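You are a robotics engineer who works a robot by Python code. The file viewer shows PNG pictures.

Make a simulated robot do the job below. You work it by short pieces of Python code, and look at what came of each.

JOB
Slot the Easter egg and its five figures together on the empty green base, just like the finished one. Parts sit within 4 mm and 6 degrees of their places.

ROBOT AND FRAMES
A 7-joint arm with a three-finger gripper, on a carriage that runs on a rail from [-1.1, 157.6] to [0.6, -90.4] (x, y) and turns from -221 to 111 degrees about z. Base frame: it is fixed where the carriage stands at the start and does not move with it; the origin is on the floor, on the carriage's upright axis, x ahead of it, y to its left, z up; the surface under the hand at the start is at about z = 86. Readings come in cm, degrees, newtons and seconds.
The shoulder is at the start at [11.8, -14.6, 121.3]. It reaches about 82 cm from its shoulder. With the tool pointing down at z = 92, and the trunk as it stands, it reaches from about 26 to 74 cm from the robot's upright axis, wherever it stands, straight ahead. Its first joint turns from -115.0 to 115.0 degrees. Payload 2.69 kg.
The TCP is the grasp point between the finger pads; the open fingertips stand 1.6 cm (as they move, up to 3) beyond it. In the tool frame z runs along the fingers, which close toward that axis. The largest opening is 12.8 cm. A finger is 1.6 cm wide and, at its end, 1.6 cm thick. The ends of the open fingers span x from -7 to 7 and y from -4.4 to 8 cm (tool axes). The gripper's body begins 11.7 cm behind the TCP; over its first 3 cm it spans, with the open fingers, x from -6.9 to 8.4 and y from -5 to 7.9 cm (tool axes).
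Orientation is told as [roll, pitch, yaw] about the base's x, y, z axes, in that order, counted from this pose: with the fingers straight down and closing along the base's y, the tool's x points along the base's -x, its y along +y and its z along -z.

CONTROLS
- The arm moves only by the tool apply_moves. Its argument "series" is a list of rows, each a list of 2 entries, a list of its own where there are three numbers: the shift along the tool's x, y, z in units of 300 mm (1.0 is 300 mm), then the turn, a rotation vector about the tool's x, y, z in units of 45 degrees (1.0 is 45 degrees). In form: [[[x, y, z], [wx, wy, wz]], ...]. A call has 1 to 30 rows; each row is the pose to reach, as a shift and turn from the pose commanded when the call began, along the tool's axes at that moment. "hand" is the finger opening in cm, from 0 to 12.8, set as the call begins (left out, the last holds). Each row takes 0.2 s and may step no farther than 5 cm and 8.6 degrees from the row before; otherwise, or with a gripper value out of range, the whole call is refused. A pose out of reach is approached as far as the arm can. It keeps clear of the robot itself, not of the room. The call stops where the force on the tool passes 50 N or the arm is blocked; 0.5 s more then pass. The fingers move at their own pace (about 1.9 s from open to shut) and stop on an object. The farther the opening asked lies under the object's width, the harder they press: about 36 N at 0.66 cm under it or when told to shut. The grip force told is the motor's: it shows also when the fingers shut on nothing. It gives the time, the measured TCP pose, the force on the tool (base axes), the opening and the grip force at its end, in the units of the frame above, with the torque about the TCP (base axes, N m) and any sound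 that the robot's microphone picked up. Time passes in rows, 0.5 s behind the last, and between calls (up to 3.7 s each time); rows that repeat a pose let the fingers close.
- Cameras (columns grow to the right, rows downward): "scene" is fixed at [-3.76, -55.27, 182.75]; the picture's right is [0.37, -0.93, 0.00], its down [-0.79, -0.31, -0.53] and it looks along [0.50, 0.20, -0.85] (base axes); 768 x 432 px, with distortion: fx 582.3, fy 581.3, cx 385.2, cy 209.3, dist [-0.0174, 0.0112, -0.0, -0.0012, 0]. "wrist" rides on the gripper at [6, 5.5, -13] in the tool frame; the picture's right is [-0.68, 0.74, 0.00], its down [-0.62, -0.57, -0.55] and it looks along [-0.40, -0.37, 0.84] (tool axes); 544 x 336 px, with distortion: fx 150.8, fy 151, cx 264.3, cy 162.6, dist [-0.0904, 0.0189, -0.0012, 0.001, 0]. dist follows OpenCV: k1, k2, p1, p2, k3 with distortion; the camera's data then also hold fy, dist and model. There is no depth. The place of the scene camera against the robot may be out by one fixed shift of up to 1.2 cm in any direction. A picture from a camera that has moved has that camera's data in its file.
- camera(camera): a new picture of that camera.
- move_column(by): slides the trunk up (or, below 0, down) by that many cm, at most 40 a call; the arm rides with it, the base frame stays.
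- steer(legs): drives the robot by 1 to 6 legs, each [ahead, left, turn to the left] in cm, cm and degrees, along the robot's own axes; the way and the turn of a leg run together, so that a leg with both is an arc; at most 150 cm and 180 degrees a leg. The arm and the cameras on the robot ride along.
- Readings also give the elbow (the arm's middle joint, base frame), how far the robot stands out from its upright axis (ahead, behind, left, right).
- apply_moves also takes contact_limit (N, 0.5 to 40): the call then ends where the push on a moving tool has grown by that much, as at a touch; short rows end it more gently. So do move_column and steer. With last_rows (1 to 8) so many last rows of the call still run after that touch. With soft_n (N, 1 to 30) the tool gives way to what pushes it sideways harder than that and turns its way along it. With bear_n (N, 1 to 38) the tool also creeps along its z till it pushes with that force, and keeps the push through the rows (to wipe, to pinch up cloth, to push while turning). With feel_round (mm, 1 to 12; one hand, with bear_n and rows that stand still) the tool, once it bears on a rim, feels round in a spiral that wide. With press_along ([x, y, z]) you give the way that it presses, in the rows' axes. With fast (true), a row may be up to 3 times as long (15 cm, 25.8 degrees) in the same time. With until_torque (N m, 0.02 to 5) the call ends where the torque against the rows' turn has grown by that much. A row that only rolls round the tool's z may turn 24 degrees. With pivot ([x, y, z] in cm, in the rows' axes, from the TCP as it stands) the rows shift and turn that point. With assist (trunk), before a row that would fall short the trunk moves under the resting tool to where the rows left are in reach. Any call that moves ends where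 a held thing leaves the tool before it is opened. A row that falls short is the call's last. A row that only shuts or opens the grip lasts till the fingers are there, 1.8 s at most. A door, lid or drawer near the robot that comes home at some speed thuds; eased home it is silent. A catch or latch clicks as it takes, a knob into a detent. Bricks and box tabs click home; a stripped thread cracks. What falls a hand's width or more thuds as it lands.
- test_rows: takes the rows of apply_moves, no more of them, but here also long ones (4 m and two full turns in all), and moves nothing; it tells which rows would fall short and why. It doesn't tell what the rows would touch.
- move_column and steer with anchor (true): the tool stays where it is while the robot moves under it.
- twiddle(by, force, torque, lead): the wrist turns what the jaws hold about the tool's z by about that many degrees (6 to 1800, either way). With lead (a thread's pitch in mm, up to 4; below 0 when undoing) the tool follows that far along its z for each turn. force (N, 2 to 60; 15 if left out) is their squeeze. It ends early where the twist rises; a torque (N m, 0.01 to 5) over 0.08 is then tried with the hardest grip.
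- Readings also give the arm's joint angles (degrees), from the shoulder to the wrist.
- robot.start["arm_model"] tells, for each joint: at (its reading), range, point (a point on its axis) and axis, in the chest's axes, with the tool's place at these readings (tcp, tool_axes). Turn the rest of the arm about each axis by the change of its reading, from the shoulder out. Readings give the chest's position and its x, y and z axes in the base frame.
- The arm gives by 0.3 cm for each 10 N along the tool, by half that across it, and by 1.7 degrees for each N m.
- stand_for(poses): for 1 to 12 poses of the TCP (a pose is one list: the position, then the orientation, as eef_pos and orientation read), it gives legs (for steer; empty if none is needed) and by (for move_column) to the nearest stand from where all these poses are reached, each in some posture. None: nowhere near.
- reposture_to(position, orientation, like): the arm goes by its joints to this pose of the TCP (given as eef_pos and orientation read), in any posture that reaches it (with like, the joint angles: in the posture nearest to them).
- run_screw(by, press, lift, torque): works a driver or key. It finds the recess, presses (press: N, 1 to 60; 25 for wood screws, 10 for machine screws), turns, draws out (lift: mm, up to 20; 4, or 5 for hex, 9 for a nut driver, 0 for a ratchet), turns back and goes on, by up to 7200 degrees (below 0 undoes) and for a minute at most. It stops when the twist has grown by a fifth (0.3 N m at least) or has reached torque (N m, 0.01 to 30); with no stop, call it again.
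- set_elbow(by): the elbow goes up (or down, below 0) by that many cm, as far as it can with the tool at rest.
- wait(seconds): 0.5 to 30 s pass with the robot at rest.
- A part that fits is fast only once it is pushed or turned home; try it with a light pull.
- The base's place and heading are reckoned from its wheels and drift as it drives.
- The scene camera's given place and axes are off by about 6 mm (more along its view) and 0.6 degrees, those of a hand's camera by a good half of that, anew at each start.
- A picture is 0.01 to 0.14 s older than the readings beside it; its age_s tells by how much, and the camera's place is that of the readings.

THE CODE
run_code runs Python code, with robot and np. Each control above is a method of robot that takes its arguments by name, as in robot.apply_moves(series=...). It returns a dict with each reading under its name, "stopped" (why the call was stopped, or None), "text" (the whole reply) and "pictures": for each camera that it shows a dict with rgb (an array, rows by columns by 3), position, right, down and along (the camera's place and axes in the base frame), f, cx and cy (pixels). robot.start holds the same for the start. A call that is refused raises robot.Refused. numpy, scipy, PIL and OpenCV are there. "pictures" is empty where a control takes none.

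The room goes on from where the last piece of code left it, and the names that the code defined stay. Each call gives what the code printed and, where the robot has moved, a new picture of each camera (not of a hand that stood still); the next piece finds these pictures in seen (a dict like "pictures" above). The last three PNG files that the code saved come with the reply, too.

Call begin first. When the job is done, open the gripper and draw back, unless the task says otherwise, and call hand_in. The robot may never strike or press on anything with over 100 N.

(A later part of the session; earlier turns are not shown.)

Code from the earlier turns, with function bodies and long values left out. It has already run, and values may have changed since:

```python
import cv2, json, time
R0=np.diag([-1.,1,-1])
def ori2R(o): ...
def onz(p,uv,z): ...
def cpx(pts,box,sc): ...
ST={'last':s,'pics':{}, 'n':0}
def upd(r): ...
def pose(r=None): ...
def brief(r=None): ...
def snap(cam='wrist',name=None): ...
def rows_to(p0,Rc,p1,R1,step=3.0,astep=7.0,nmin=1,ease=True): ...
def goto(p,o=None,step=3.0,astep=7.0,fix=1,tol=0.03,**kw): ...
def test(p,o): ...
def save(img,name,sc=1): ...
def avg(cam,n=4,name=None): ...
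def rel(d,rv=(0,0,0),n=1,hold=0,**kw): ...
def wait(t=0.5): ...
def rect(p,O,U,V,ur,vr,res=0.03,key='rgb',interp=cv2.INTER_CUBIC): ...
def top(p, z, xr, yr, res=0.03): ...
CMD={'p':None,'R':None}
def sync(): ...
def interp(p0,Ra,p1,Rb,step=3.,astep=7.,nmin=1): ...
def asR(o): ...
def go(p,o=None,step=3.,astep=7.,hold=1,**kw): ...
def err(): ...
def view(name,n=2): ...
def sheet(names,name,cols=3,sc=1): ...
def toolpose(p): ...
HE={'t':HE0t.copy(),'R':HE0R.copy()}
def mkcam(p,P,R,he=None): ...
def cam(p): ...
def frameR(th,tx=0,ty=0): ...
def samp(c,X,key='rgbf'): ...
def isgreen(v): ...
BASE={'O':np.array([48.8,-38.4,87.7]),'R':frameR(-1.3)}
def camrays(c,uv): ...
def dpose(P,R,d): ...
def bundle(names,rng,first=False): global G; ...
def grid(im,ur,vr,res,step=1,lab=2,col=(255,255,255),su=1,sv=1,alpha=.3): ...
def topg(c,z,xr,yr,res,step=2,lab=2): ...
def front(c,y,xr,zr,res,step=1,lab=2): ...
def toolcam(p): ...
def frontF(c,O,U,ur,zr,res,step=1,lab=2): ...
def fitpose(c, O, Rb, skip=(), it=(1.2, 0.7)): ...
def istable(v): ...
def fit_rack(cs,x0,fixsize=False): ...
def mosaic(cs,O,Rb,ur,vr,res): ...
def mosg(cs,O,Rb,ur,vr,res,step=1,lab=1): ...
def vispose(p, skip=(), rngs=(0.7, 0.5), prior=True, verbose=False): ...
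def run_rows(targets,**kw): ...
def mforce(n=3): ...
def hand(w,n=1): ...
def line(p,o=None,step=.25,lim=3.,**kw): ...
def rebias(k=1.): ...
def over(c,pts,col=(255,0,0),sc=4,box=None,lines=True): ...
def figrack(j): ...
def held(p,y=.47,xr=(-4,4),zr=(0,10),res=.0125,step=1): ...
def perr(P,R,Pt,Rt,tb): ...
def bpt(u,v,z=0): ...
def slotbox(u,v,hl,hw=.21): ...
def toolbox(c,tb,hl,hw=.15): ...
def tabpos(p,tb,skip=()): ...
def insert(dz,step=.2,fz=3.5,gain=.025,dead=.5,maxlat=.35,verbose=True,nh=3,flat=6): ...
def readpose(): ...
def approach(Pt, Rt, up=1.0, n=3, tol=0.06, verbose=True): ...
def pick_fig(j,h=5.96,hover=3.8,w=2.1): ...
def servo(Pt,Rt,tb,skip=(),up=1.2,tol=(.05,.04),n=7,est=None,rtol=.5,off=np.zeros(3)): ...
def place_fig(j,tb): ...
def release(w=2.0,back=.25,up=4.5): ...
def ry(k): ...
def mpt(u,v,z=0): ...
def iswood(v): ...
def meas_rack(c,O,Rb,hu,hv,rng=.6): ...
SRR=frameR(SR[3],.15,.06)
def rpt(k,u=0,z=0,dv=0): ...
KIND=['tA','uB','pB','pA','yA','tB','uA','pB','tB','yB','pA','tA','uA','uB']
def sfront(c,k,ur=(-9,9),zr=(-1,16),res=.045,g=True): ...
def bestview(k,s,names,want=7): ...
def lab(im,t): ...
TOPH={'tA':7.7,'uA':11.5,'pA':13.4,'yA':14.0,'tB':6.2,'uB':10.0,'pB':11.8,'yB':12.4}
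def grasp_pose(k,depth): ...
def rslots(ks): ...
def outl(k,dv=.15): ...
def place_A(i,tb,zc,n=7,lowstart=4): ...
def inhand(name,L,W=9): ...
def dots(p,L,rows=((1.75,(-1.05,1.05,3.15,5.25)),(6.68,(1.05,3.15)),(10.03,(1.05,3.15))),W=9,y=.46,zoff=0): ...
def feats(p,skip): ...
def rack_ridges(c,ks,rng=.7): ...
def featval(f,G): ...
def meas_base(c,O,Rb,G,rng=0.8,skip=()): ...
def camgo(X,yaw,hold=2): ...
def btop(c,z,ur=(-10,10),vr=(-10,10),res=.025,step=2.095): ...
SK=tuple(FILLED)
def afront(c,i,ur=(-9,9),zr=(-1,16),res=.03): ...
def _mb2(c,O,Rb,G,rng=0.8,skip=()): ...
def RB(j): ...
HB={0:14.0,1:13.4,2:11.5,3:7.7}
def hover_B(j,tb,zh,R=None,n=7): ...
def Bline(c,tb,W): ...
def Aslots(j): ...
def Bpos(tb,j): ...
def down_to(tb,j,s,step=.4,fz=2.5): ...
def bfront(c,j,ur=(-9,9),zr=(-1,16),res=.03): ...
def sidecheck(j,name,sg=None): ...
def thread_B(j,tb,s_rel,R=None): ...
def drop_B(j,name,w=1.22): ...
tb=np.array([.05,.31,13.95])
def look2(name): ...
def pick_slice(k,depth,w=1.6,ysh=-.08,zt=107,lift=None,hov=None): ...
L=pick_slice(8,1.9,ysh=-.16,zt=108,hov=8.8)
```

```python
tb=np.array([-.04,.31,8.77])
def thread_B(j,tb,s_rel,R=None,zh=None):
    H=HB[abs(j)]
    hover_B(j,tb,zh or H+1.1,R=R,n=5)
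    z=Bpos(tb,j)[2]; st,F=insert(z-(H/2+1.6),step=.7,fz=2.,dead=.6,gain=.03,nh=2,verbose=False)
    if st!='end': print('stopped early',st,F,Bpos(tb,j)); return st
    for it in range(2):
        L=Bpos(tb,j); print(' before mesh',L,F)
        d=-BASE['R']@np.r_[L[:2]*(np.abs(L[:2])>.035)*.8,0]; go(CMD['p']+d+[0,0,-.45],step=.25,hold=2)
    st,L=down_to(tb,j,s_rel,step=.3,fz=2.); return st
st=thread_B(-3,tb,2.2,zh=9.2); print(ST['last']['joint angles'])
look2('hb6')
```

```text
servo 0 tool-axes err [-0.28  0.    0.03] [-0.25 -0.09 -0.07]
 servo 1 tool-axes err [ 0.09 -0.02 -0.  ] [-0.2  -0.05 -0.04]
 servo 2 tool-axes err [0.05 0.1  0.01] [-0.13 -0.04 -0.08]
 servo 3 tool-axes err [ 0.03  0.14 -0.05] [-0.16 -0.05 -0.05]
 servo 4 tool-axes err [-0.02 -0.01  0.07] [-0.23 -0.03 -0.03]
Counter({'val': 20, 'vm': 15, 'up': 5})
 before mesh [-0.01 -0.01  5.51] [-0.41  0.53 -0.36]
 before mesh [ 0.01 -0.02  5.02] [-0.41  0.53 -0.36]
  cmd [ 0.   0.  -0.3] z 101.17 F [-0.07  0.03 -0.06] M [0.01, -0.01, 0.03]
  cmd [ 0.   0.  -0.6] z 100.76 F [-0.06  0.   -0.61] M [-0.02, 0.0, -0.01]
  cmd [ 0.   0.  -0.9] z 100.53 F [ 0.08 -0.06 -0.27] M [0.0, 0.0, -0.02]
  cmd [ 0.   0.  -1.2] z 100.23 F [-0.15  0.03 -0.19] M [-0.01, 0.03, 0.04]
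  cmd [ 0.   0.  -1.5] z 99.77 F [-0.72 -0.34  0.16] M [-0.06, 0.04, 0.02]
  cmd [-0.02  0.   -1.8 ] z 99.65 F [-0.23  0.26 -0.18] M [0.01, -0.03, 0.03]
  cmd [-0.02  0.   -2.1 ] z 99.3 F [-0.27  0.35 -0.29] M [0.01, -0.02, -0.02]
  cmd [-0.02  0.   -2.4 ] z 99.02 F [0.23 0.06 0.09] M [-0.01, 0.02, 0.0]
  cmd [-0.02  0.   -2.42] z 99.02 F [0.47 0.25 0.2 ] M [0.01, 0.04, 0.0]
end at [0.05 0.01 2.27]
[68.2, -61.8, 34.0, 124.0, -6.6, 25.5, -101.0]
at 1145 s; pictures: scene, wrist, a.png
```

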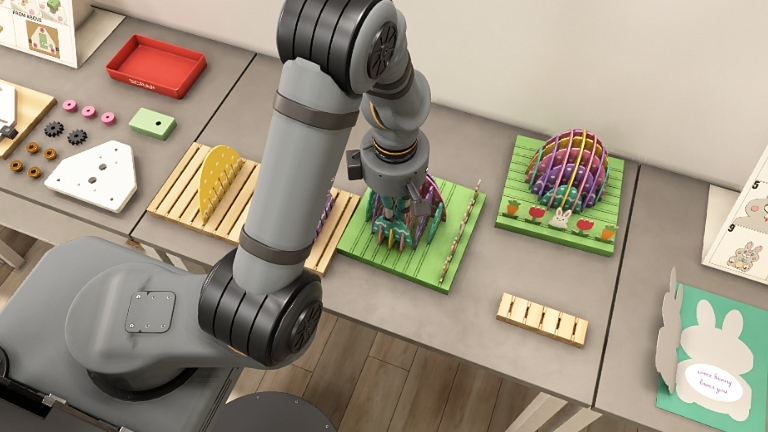

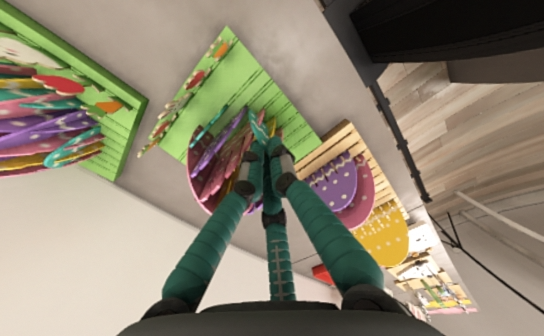

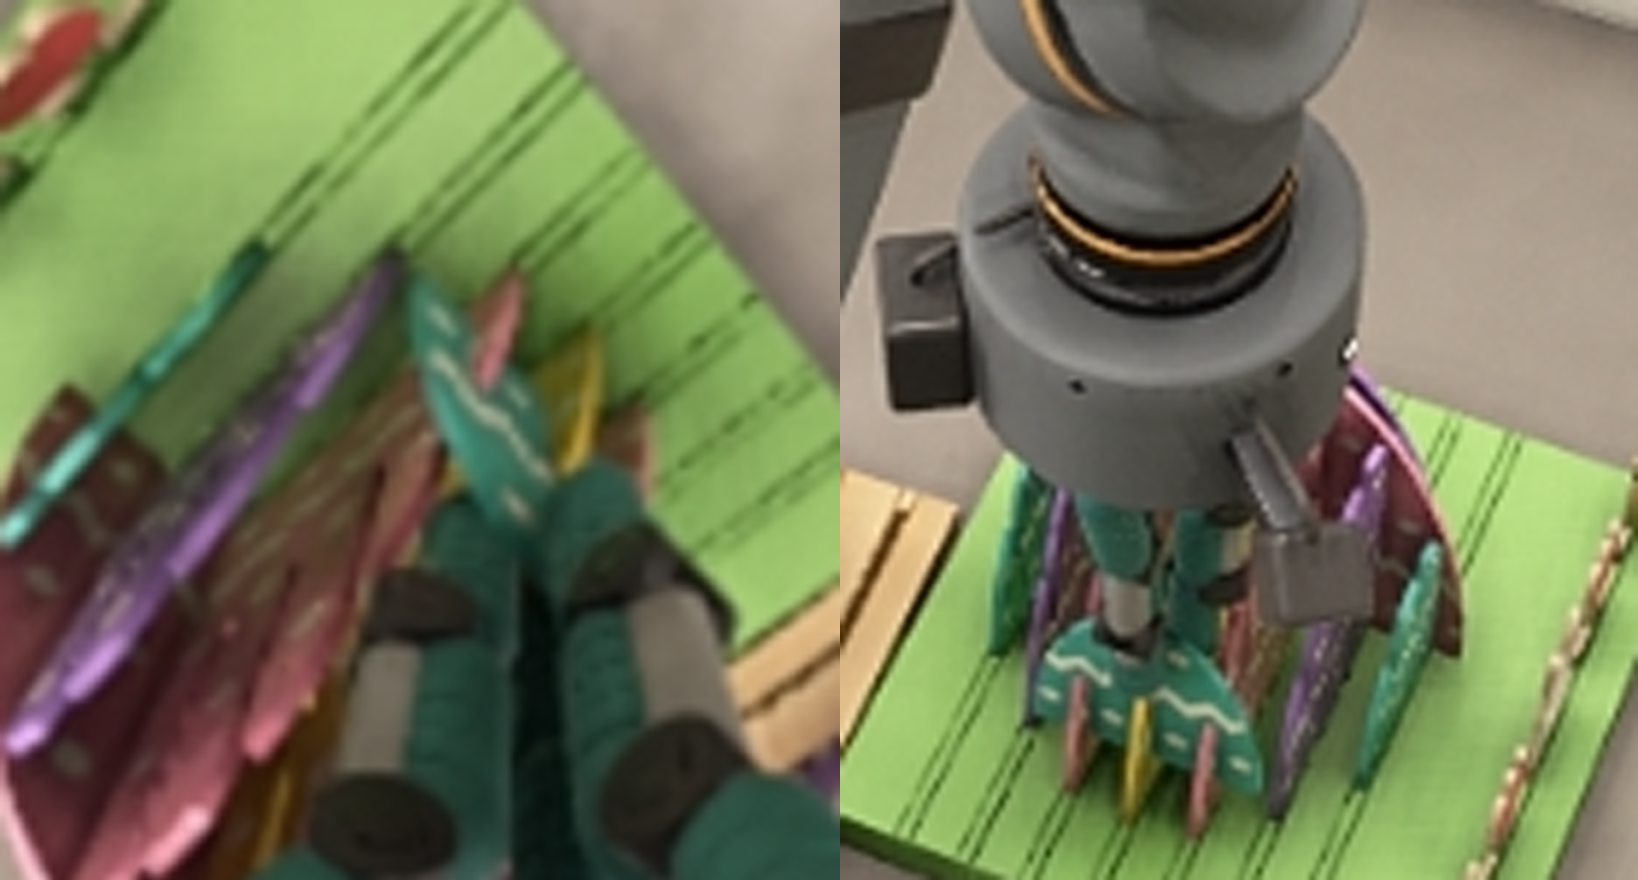

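```python
def sidecheck(j,name,sg=None):
    sg=sg or (1 if j>=0 else -1)
    go([CMD['p'][0],CMD['p'][1],max(CMD['p'][2],107)],hold=0)
    R=BASE['R']@ori2R([0,0,-90 if sg>0 else 60]); X=bpt(19 if sg>0 else -17,sg*2.5,32)
    t=test(X-R@HE['t'],R)
    if 'every row' not in t: print(t); X=bpt(-13,-3,32)
    go(X-R@HE['t'],R,hold=2); p=view(name,3); vispose(p,SK,verbose=True); return p
drop_B(-3,'sc4',w=1.21); print(ST['last']['joint angles'])
```

```text
[ 0.14 -0.1   0.16]
t 1147.1 pos [42.68, -38.16, 99.07] ori [0.0, 0.0, 88.3] F [0.5, 0.0, -0.5] M [-0.01, 0.04, 0.02] w 1.26 gf 0.1 stop None
None
n 21 sd 0.94 d [ 0.03  0.04  0.05  0.01 -0.02 -0.02]
[65.7, -59.0, 14.8, 130.4, -10.6, 40.6, -75.4]
at 1152 s; pictures: scene, wrist, a.png
```

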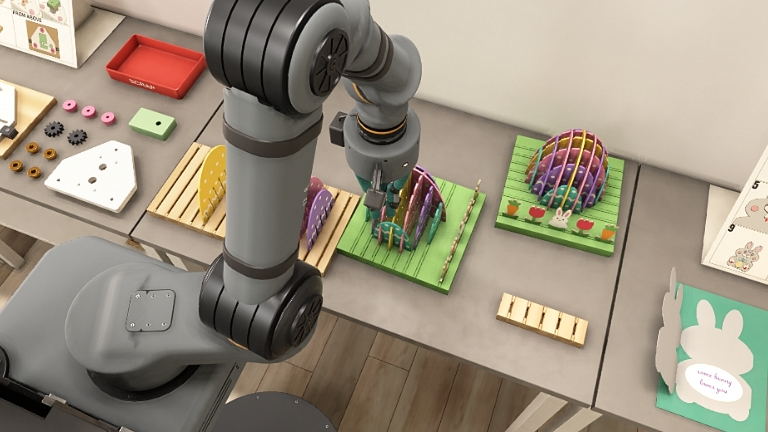

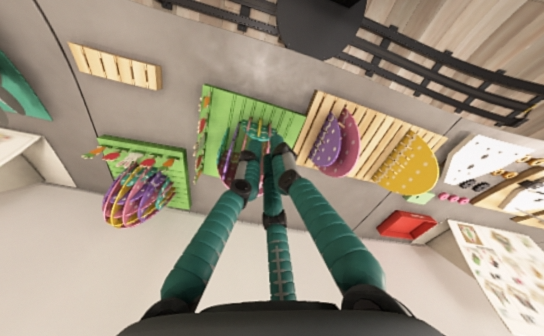

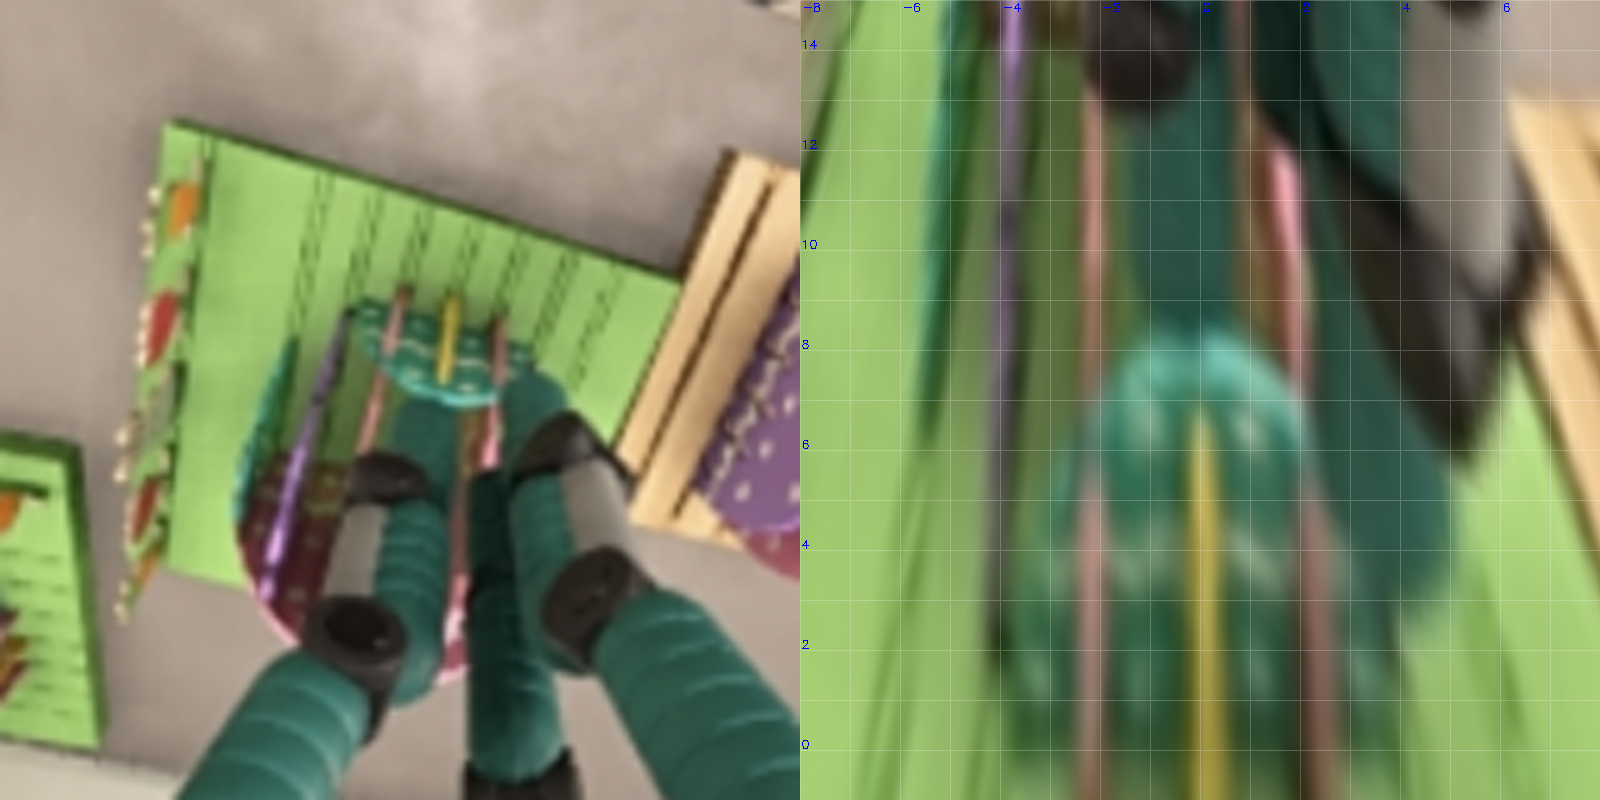

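```python
go([43,-33,109],[0,0,20],hold=0)
L=pick_slice(1,2.1,ysh=-.14,zt=108,hov=4.6); print(L, ST['last']['joint angles'])
if L is not None:
    Lb=L+[0,0,1.5]
    go([44.5,-37,CMD['p'][2]+.5],RB(-2),hold=2); print(ST['last']['joint angles']); p=inhand('h12',Lb,7); dots(p,Lb,rows=((1.75,(-1.05,1.05,3.15,5.25)),(6.68,(1.05,3.15)),(10.03,(1.05,))))
```

```text
appr [-0.17  0.12 -0.09] [0.   0.03 0.06]
 appr [-0.02  0.01  0.14] [-0.04  0.05  0.02]
 at grasp [ 0.02  0.13 -0.12] [-0.32  0.19  0.2 ]
t 1167.0 pos [41.23, -24.75, 98.87] ori [0.1, 0.1, 0.3] F [0.9, -0.2, -1.1] M [-0.01, 0.01, 0.04] w 0.86 gf 24.2 stop None
F [-0.14 -0.24  0.07]
slot in tool [ 0.02  0.29 10.87  0.02  0.33 10.85]
 lift [41.17, -24.74, 99.39] [ 0.32 -0.24 -0.05] None
 lift [41.13, -24.62, 99.94] [-0.06  0.03 -0.12] None
 lift [41.22, -24.73, 100.94] [ 0.22  0.06 -0.09] None
t 1179.2 pos [41.27, -24.61, 115.85] ori [0.2, 0.0, 0.3] F [0.1, 0.1, 0.5] M [0.0, -0.01, -0.01] w 0.86 gf 23.7 stop None
[ 0.02  0.31 10.86] [45.4, -60.8, 0.4, 124.2, -17.4, 64.9, -2.8]
[60.8, -55.6, 10.9, 109.4, -19.3, 70.4, -113.1]
[[ 1.75 -1.05  0.04 -0.27 40.13  0.  ]
 [ 1.75  1.05  0.   -0.02 57.37  0.  ]
 [ 1.75  3.15  0.02  0.06 42.7   0.  ]
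 [ 1.75  5.25 -0.01 -0.14 50.92  0.  ]
 [ 6.68  1.05 -0.04 -0.01 53.84  0.  ]
 [ 6.68  3.15 -0.03  0.01 62.87  0.  ]
 [10.03  1.05  0.06  0.08 44.73  0.  ]]
at 1182 s; pictures: scene, wrist, a.png
```

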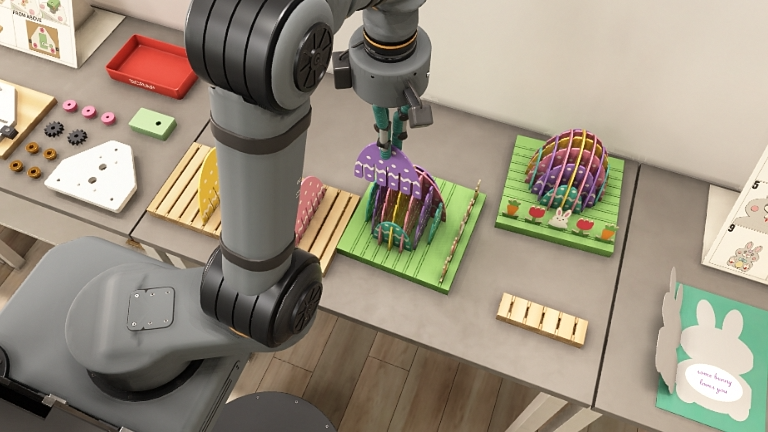

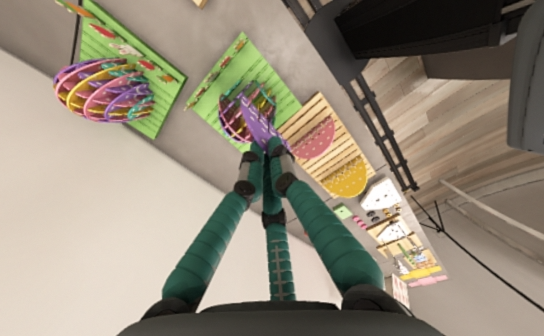

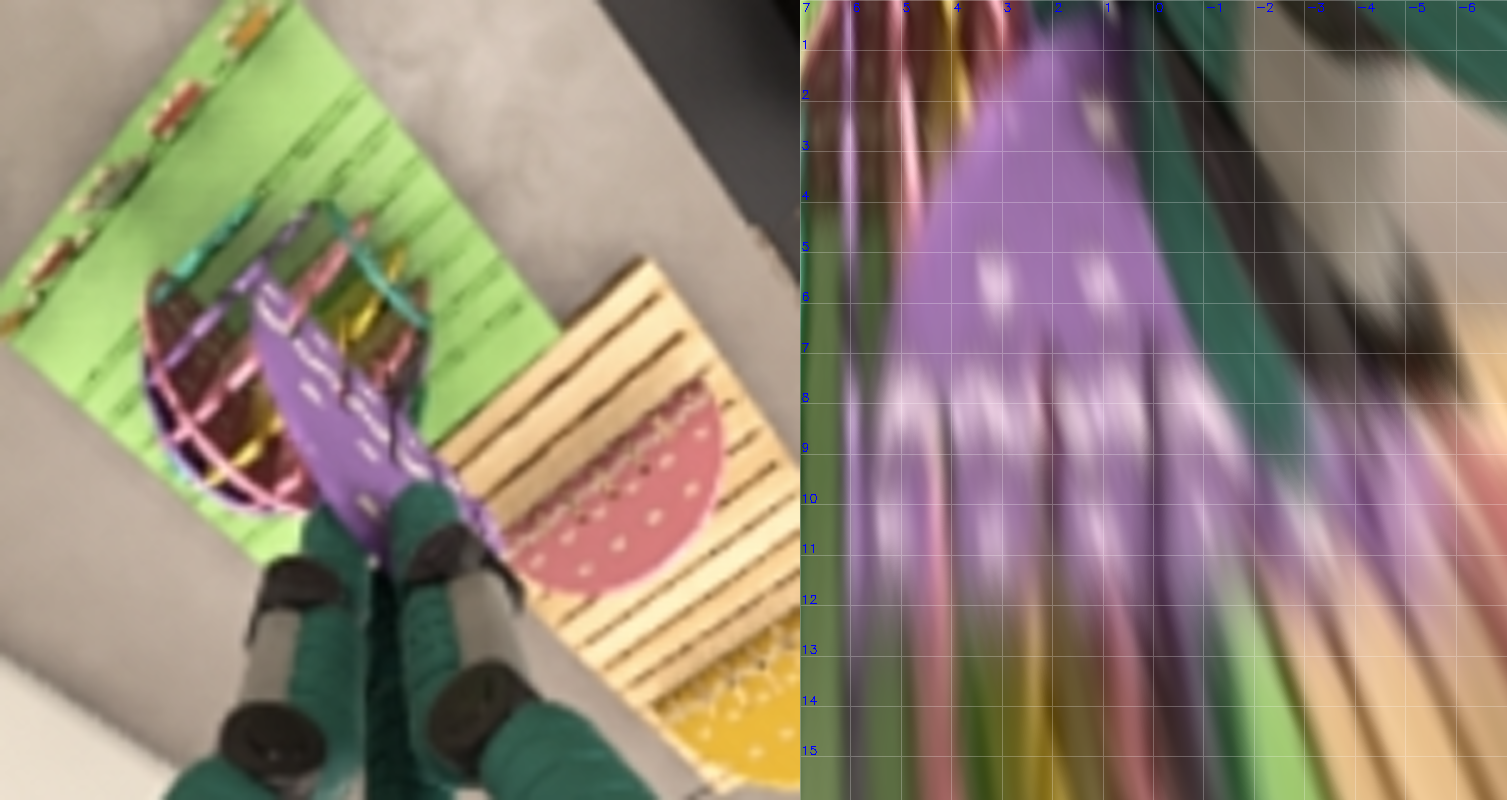

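```python
tb=np.array([0.,.31,12.36])
st=thread_B(-2,tb,2.0)
look2('hb7')
```

```text
far from cmd [-0.1   0.47 -0.15] 
joints allow a turn about the tool's z of: [300.0, -50.0]
trunk travel left (down, up): [-87.1, 11.9]
robot x, y, heading: [-0.15, -20.48, -0.2]
stands out: [50.2, 21.8, 198.9, 91.3]
chest position: [0.16, -20.28, 125.55]
chest axes: [[1.0, 0.0, 0.0001], [0.0, 1.0, -0.0002], [-0.0001, 0.0002, 1.0]]
 servo 0 tool-axes err [-0.23  0.11 -0.02] [-0.09  0.05 -0.  ]
 servo 1 tool-axes err [-0.01  0.01 -0.  ] [-0.17  0.03 -0.04]
Counter({'vm': 17, 'val': 13, 'um': 10, 'up': 7})
 before mesh [-0.03  0.12  7.31] [ 0.1  -0.28 -0.31]
 before mesh [ 0.08 -0.08  6.83] [ 0.1  -0.28 -0.31]
  cmd [ 0.   0.  -0.3] z 106.41 F [ 0.66  0.26 -0.32] M [0.03, 0.02, -0.02]
  cmd [ 0.02  0.   -0.6 ] z 106.12 F [ 0.09  0.22 -0.34] M [-0.02, 0.01, -0.02]
  cmd [ 0.02  0.   -0.9 ] z 105.84 F [ 0.06  0.2  -0.35] M [-0.01, 0.03, 0.02]
  cmd [ 0.02  0.   -1.2 ] z 105.44 F [ 0.36  0.27 -0.37] M [0.0, 0.02, 0.01]
  cmd [ 0.02  0.   -1.5 ] z 105.27 F [ 0.29 -0.05 -0.06] M [0.03, 0.0, -0.01]
  cmd [ 0.02  0.   -1.8 ] z 104.82 F [ 0.1  -0.04 -0.68] M [0.01, 0.01, -0.01]
  cmd [ 0.02  0.   -2.1 ] z 104.67 F [-0.05  0.31 -0.65] M [0.0, 0.05, 0.0]
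  cmd [ 0.02  0.   -2.4 ] z 104.33 F [-0.16 -0.01 -0.02] M [0.0, 0.01, 0.01]
  cmd [ 0.02  0.   -2.7 ] z 104.09 F [ 0.14 -0.42 -0.23] M [0.02, -0.01, 0.0]
  cmd [ 0.02  0.   -3.  ] z 103.66 F [ 0.17  0.21 -0.14] M [-0.01, 0.04, 0.0]
  cmd [ 0.02  0.   -3.3 ] z 103.43 F [ 0.33 -0.42 -0.8 ] M [0.01, -0.02, -0.01]
  cmd [ 0.02  0.   -3.6 ] z 103.22 F [-0.32  0.03 -0.29] M [0.02, 0.04, 0.04]
  cmd [ 0.02  0.   -3.9 ] z 102.8 F [ 0.44  0.03 -0.45] M [-0.01, 0.02, 0.02]
  cmd [ 0.02  0.   -4.2 ] z 102.46 F [-0.06 -0.43 -0.2 ] M [-0.01, -0.02, 0.02]
  cmd [ 0.02  0.   -4.45] z 102.47 F [0.41 0.11 0.  ] M [-0.01, 0.0, 0.02]
end at [-0.07 -0.03  1.98]
at 1207 s; pictures: scene, wrist, a.png
```

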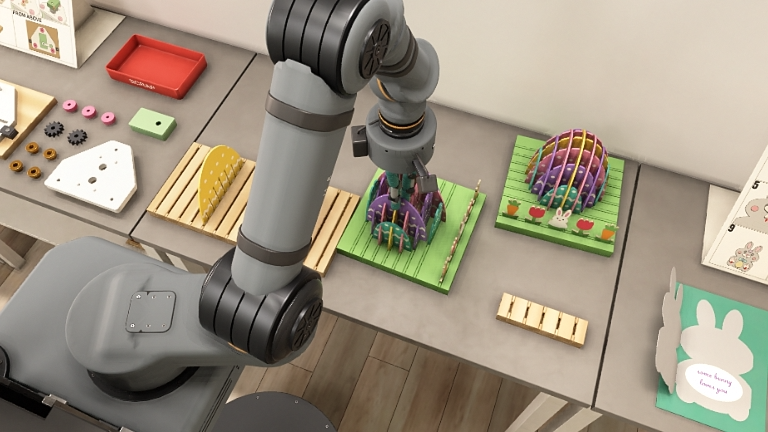

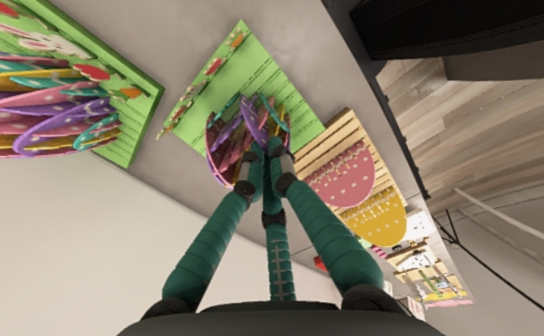

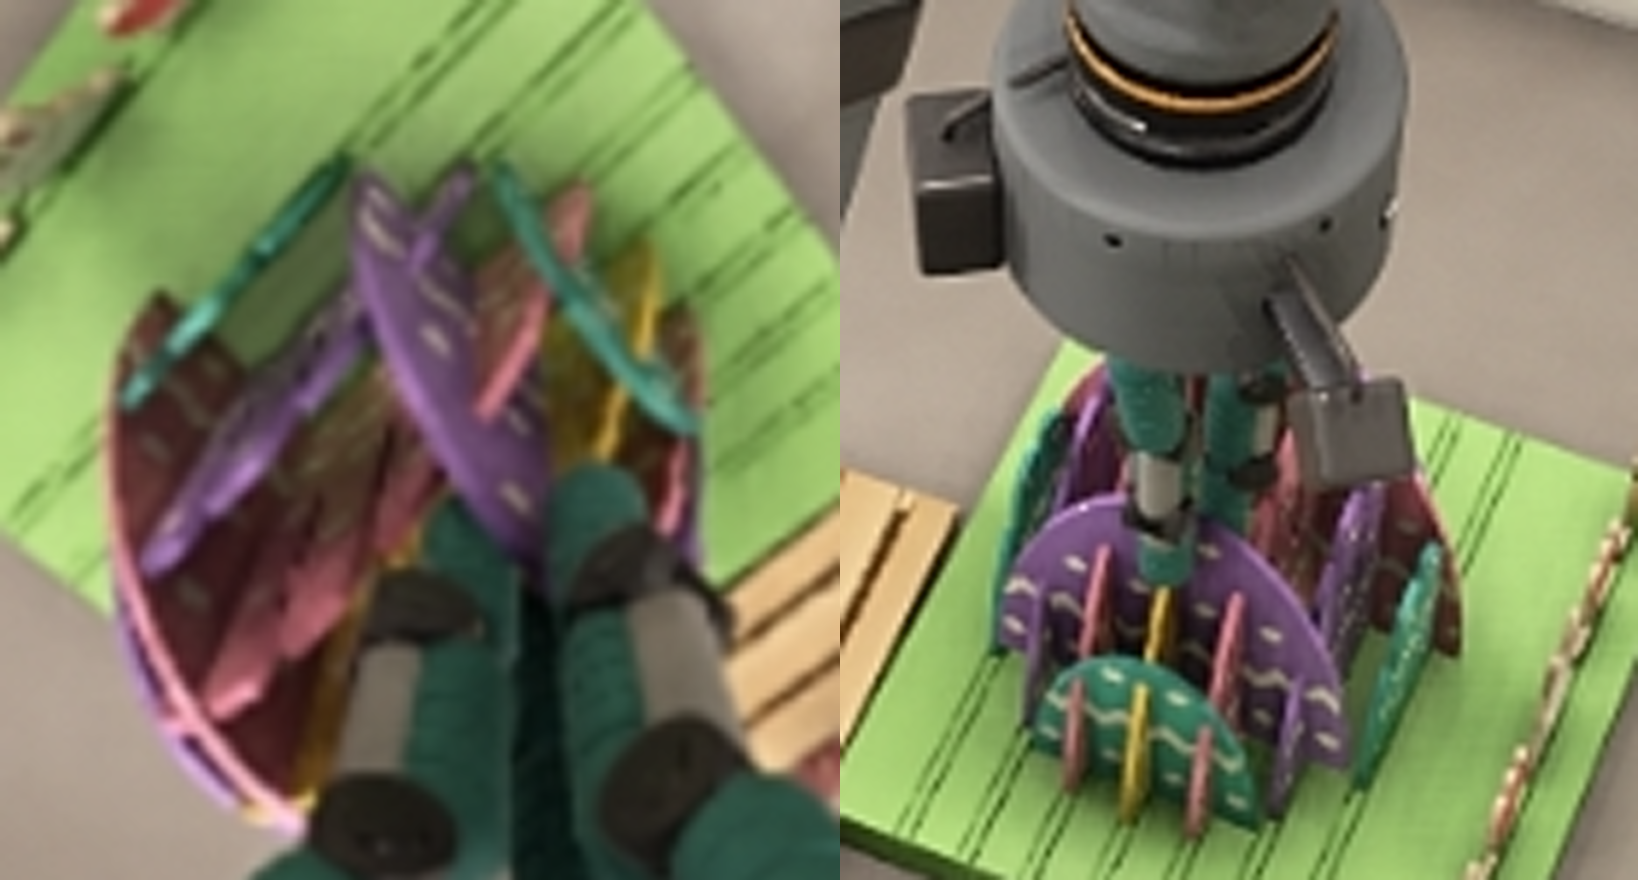

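```python
def sidecheck(j,name,sg=None):
    sg=sg or (1 if j>=0 else -1)
    go([CMD['p'][0],CMD['p'][1],max(CMD['p'][2],107)],hold=0)
    R=BASE['R']@ori2R([0,0,-90 if sg>0 else 90]); X=bpt(19 if sg>0 else -16,sg*1.,32)
    t=test(X-R@HE['t'],R)
    if 'every row' not in t: print(t); X=bpt(-13,-1,32)
    go(X-R@HE['t'],R,hold=2); p=view(name,3); vispose(p,SK,verbose=True); return p
drop_B(-2,'sc5',w=1.21); print(ST['last']['joint angles'],err())
```

```text
[0.16 0.14 0.04]
t 1208.7 pos [44.78, -38.26, 102.47] ori [0.1, 0.0, 88.3] F [0.3, -0.3, -0.2] M [-0.01, 0.02, 0.0] w 1.23 gf 0.0 stop None
None
n 22 sd 0.49 d [-0.01  0.09  0.09  0.   -0.02  0.04]
[66.0, -70.1, 12.2, 133.8, -10.2, 39.5, -94.3] [-0.28  0.13  0.06 -0.15 -0.06 -0.06]
at 1214 s; pictures: scene, wrist, a.png
```

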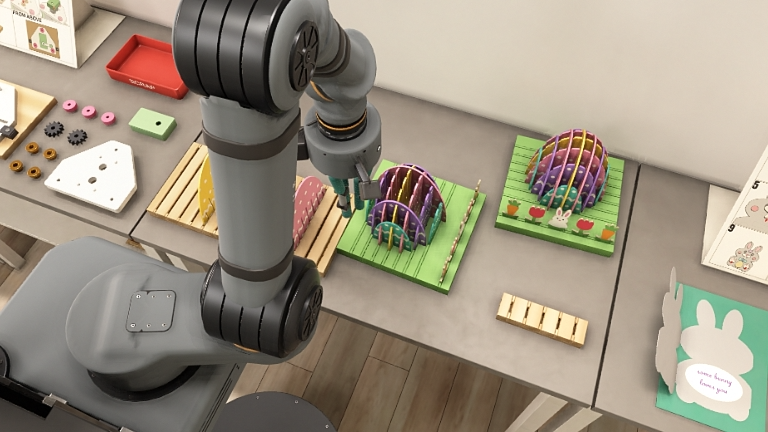

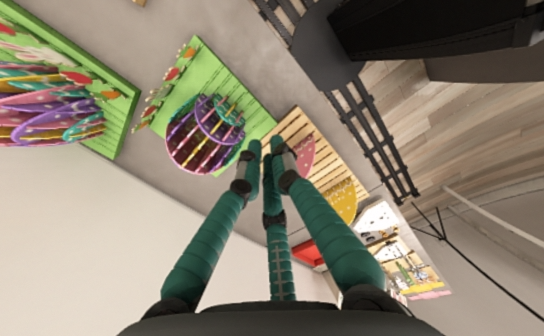

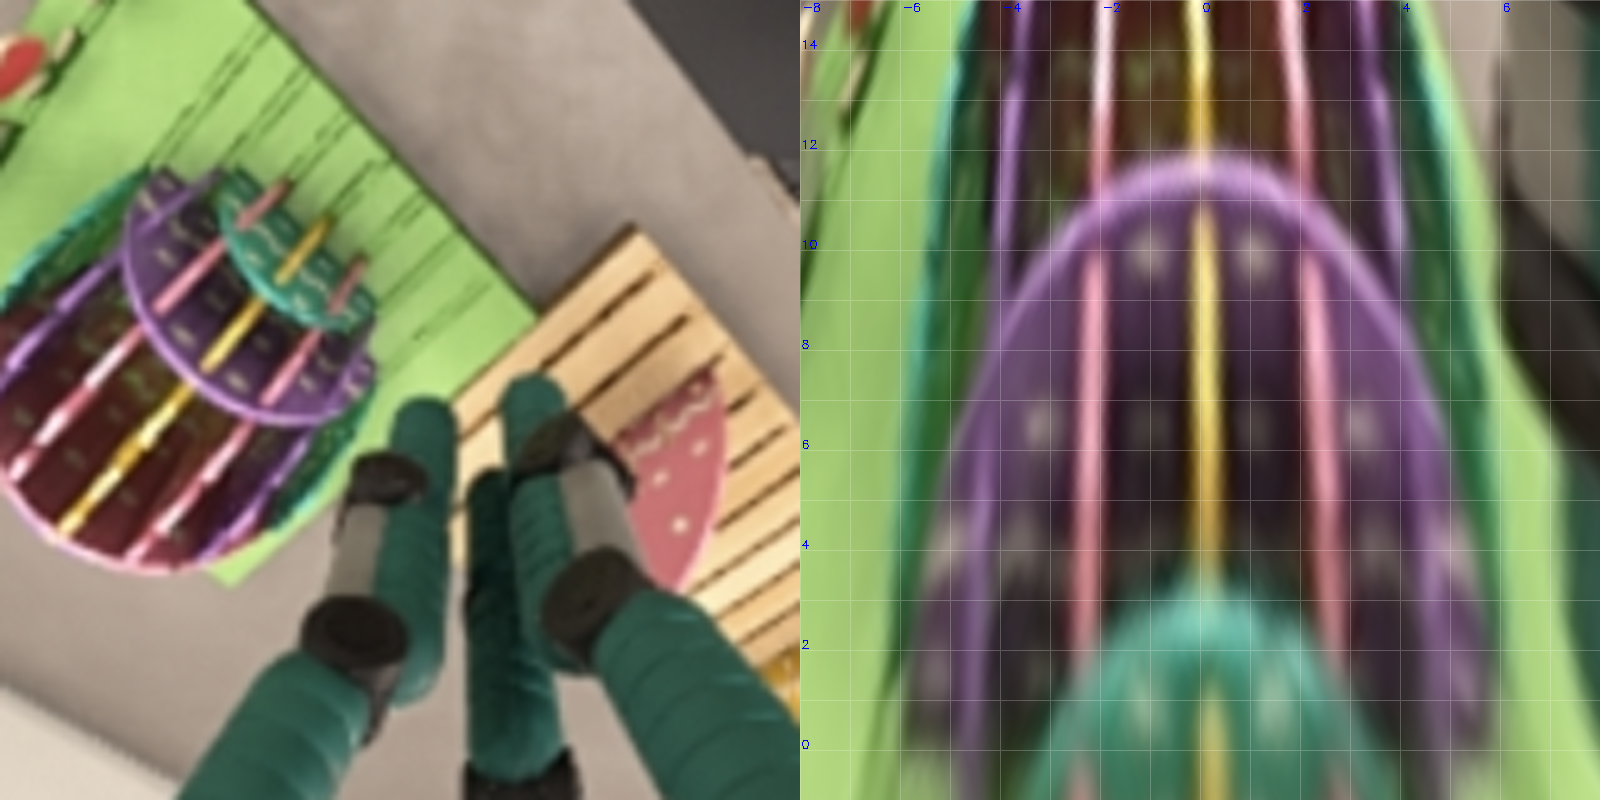

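```python
go([42,-28,109],[0,0,20],hold=0)
L=pick_slice(2,2.1,zt=108); print(L, ST['last']['joint angles'])
if L is not None:
    Lb=L+[0,0,1.5]
    go([46.5,-37,CMD['p'][2]+1],RB(-1),hold=3); print(ST['last']['joint angles']); p=inhand('h13',Lb,8); dots(p,Lb)
```

```text
appr [-0.12  0.26  0.06] [-0.17  0.12 -0.03]
 appr [ 0.04  0.07 -0.1 ] [-0.21  0.09 -0.03]
t 1222.4 pos [41.19, -22.15, 102.8] ori [0.0, 0.1, 0.2] F [0.1, -1.0, 1.4] M [0.01, 0.01, 0.0] w 1.64 gf 0.1 stop stopped in row 3: the force on the tool changed by as much as was asked; the commanded pose now lies on the row's line, as far along as the tool got
None [51.6, -73.8, 23.0, 132.5, -7.1, 28.5, 14.6]
at 1222 s; pictures: scene, wrist
```

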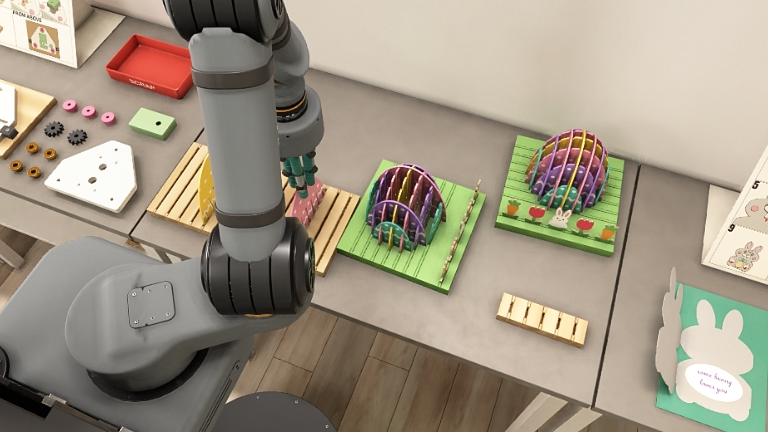

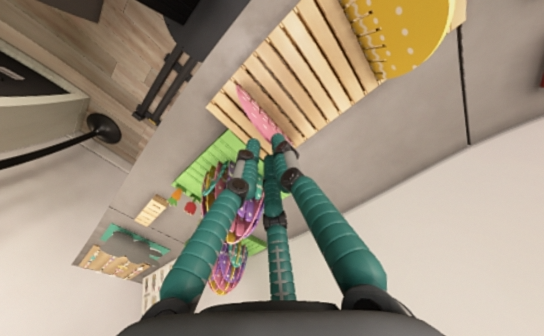

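```python
go(CMD['p']+[0,0,2],hold=2); print(mforce())
def rtop(c,k,z,res=.02):
    return grid(rect(c,rpt(k,0,z),-SRR[:,1],-SRR[:,0],(-3,3),(-8,8),res),(-3,3),(-8,8),res,1,1,su=-1,sv=-1,alpha=.35)
Rg=SRR@R0; ims=[]
for k in (2,9):
    go([CMD['p'][0],CMD['p'][1],106.5],hold=0)
    go(rpt(k,0,31.5)-Rg@HE['t'],Rg,hold=3); p=view(f'ln{k}',3); c=cam(p)
    m=np.array([x[:3] for x in rack_ridges(c,[k-2,k-1,k+1,k+2])]); print(k,len(m),m[:,2].mean())
    ims+=[rtop(c,k,TOPH[KIND[k]]),rtop(c,k,0)]
sheet(ims,'a.png',4)
```

```text
[-0.09  0.08  0.08]
2 60 -0.05039051782459345
9 55 0.07272070342012324
at 1229 s; pictures: scene, wrist, a.png
```

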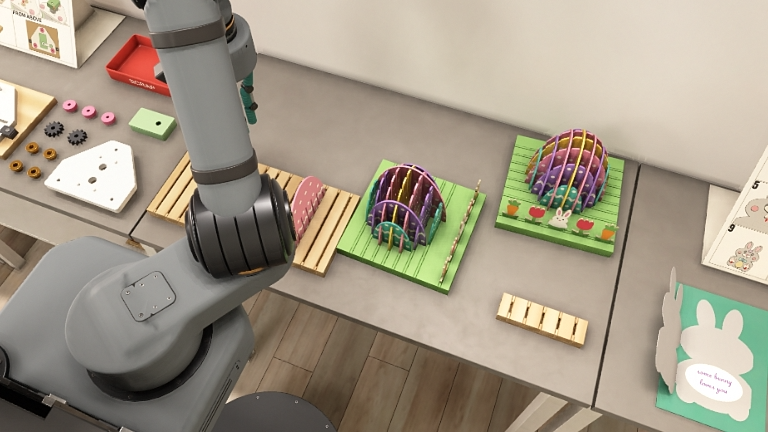

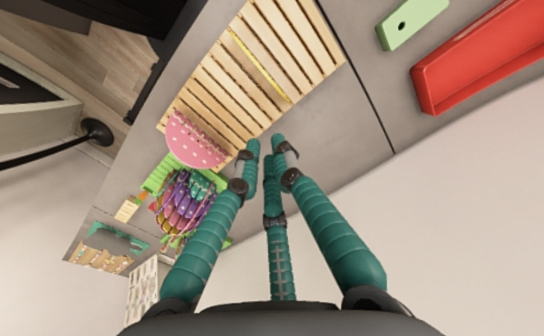

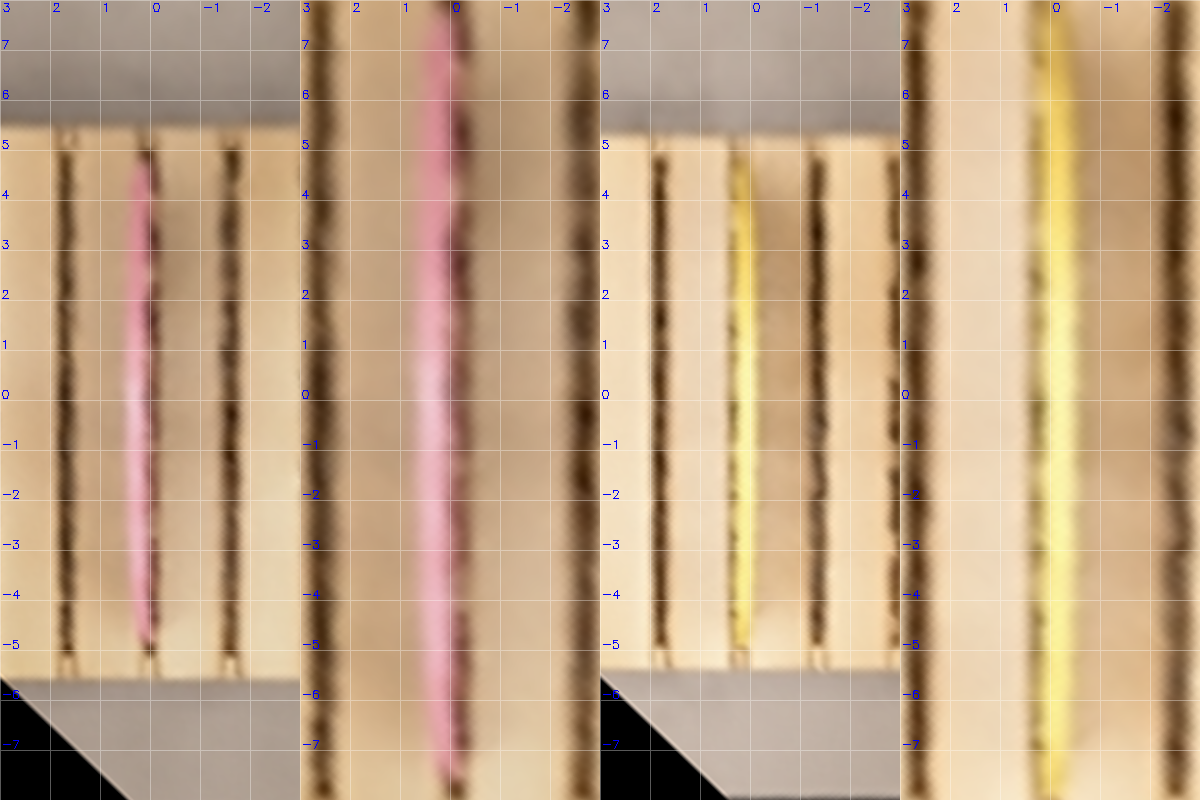

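```python
L=pick_slice(2,2.1,w=2.8,ysh=0,zt=107); print(L, ST['last']['joint angles'])
if L is not None:
    Lb=L+[0,0,1.5]
    go([46.5,-37,CMD['p'][2]+1],RB(-1),hold=3); print(ST['last']['joint angles']); p=inhand('h13',Lb,8); dots(p,Lb)
```

```text
appr [-0.05  0.23  0.02] [-0.12  0.03  0.03]
 appr [-0.11  0.01  0.16] [-0.12  0.02 -0.14]
 appr [-0.07  0.05 -0.05] [-0.14  0.1  -0.1 ]
 at grasp [0.   0.09 0.02] [0.11 0.13 0.45]
t 1243.0 pos [41.16, -22.12, 100.61] ori [0.1, 0.1, 0.3] F [-0.3, -0.5, 0.1] M [0.04, 0.04, 0.03] w 0.88 gf 25.4 stop None
F [-0.05  0.5   0.11]
slot in tool [-0.02  0.24 12.7   0.02  0.29 12.59]
 lift [41.14, -22.13, 101.15] [ 0.12 -0.14 -0.29] None
 lift [41.2, -22.05, 101.67] [-0.2   0.03 -0.15] None
 lift [41.07, -22.08, 102.49] [-0.05 -0.24 -0.46] None
t 1256.0 pos [41.08, -22.14, 117.61] ori [0.0, 0.1, 0.3] F [-1.0, -0.2, -0.4] M [0.04, -0.01, -0.01] w 0.88 gf 24.4 stop None
[-0.    0.27 12.64] [46.6, -67.9, 1.0, 118.9, -19.5, 70.8, 1.4]
[61.2, -55.8, 12.9, 100.7, -21.8, 78.3, -115.8]
[[ 1.75 -1.05  0.03 -0.04 25.98  0.  ]
 [ 1.75  1.05 -0.02 -0.52 21.56  1.  ]
 [ 1.75  3.15 -0.13 -0.19 24.19  0.  ]
 [ 1.75  5.25 -0.13  0.02 29.13  0.  ]
 [ 6.68  1.05 -0.03 -0.09 32.14  0.  ]
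 [ 6.68  3.15 -0.04 -0.06 34.23  0.  ]
 [10.03  1.05 -0.   -0.02 36.91  0.  ]
 [10.03  3.15 -0.04  0.01 46.45  0.  ]]
at 1259 s; pictures: scene, wrist, a.png
```

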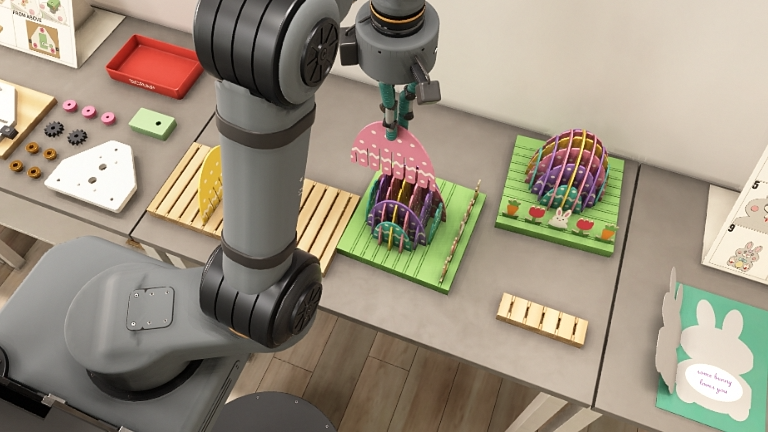

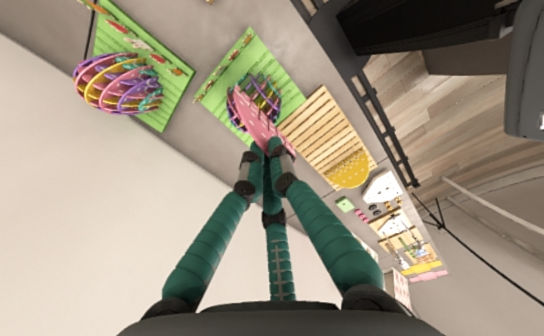

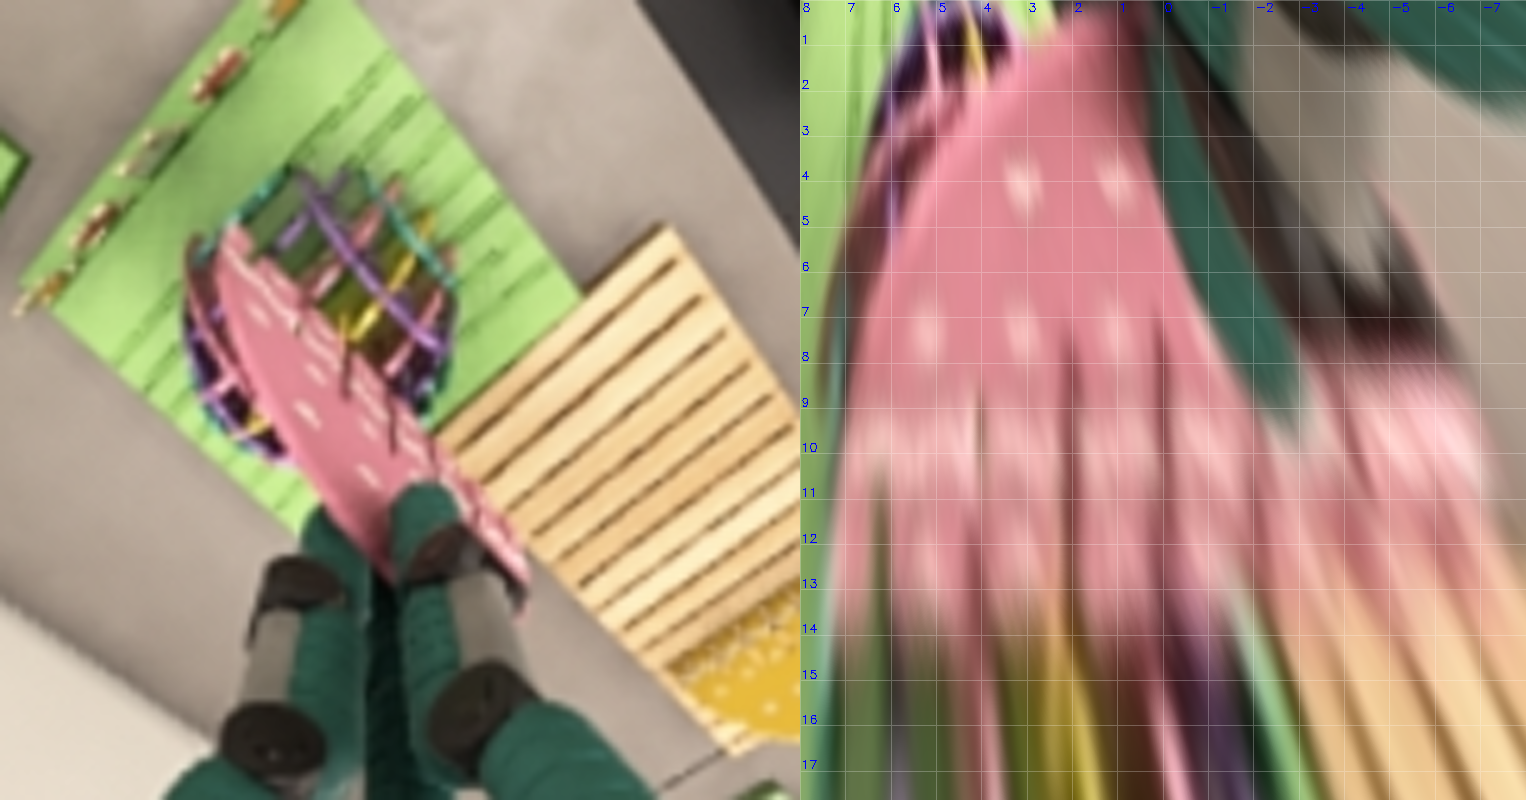

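```python
tb=np.array([-.04,.30,14.12])
st=thread_B(-1,tb,2.05)
look2('hb8')
```

```text
servo 0 tool-axes err [-0.35  0.13 -0.06] [ 0.05 -0.23 -0.27]
 servo 1 tool-axes err [ 0.05 -0.1   0.06] [ 0.12 -0.29 -0.26]
 servo 2 tool-axes err [-0.05  0.    0.01] [ 0.03 -0.2  -0.28]
 servo 3 tool-axes err [ 0.02 -0.04 -0.07] [ 0.17 -0.22 -0.29]
far from cmd [-0.3   0.44  0.12]  152.34]
joints allow a turn about the tool's z of: [300.0, -50.0]
trunk travel left (down, up): [-87.2, 11.8]
robot x, y, heading: [-0.15, -20.48, -0.2]
stands out: [52.1, 21.8, 198.9, 91.3]
chest position: [0.09, -20.12, 125.5]
chest axes: [[1.0, 0.0, -0.0001], [0.0, 1.0, 0.0], [0.0001, 0.0, 1.0]]
far from cmd [-0.33  0.41 -0.05] -35.54, 152.32]
joints allow a turn about the tool's z of: [300.0, -50.0]
trunk travel left (down, up): [-87.2, 11.8]
robot x, y, heading: [-0.15, -20.48, -0.2]
stands out: [52.1, 21.9, 198.9, 91.3]
chest position: [0.09, -20.12, 125.5]
chest axes: [[1.0, 0.0, 0.0], [0.0, 1.0, 0.0], [0.0, 0.0, 1.0]]
 servo 4 tool-axes err [-0.06  0.07 -0.02] [ 0.16 -0.22 -0.28]
Counter({'vm': 17, 'val': 15, 'um': 11, 'up': 9})
 before mesh [0.1  0.   8.17] [-0.02  0.12 -0.75]
 before mesh [-0.07  0.02  7.7 ] [-0.02  0.12 -0.75]
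  cmd [ 0.   0.  -0.3] z 109.18 F [-0.29  0.01 -0.78] M [0.0, 0.03, 0.04]
  cmd [ 0.   0.  -0.6] z 108.98 F [-0.1  -0.08 -0.2 ] M [-0.01, -0.03, 0.02]
  cmd [ 0.   0.  -0.9] z 108.59 F [ 0.    0.47 -0.71] M [-0.01, 0.02, 0.02]
  cmd [ 0.    0.01 -1.2 ] z 108.32 F [ 0.22 -0.24 -0.31] M [-0.02, 0.01, 0.0]
  cmd [ 0.    0.01 -1.5 ] z 108.14 F [-0.06  0.15 -0.55] M [-0.01, 0.0, 0.03]
  cmd [ 0.    0.01 -1.8 ] z 107.74 F [ 0.35  0.06 -0.24] M [0.04, -0.03, 0.02]
  cmd [ 0.    0.01 -2.1 ] z 107.33 F [ 0.43 -0.69 -0.03] M [0.03, -0.05, -0.01]
  cmd [ 0.   -0.01 -2.4 ] z 107.15 F [ 0.06  0.14 -0.73] M [0.01, -0.03, 0.0]
  cmd [ 0.   -0.01 -2.7 ] z 106.86 F [-0.12 -0.22 -0.62] M [0.0, 0.01, -0.02]
  cmd [ 0.   -0.01 -3.  ] z 106.44 F [ 0.14  0.03 -0.62] M [-0.04, -0.01, -0.04]
  cmd [ 0.   -0.01 -3.3 ] z 106.16 F [ 0.27  0.46 -0.32] M [-0.01, 0.02, 0.0]
  cmd [ 0.    0.01 -3.6 ] z 105.97 F [ 0.08  0.16 -0.29] M [0.01, 0.01, -0.03]
  cmd [ 0.    0.01 -3.9 ] z 105.72 F [ 0.49  0.5  -0.09] M [0.01, -0.01, 0.02]
  cmd [ 0.01  0.02 -4.2 ] z 105.33 F [ 0.03 -0.05  0.03] M [0.01, 0.02, 0.0]
  cmd [ 0.01  0.02 -4.5 ] z 105.04 F [ 0.68  0.01 -0.19] M [-0.02, -0.07, -0.04]
  cmd [ 0.04  0.02 -4.8 ] z 104.7 F [ 0.32 -0.03 -0.3 ] M [-0.02, -0.04, 0.03]
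  cmd [ 0.04  0.02 -5.1 ] z 104.31 F [-0.12  0.23 -0.79] M [0.02, -0.04, 0.03]
  cmd [ 0.04  0.02 -5.35] z 104.23 F [ 0.7   0.05 -0.66] M [-0.02, -0.02, 0.0]
end at [-0.03  0.06  2.02]
at 1291 s; pictures: scene, wrist, a.png
```

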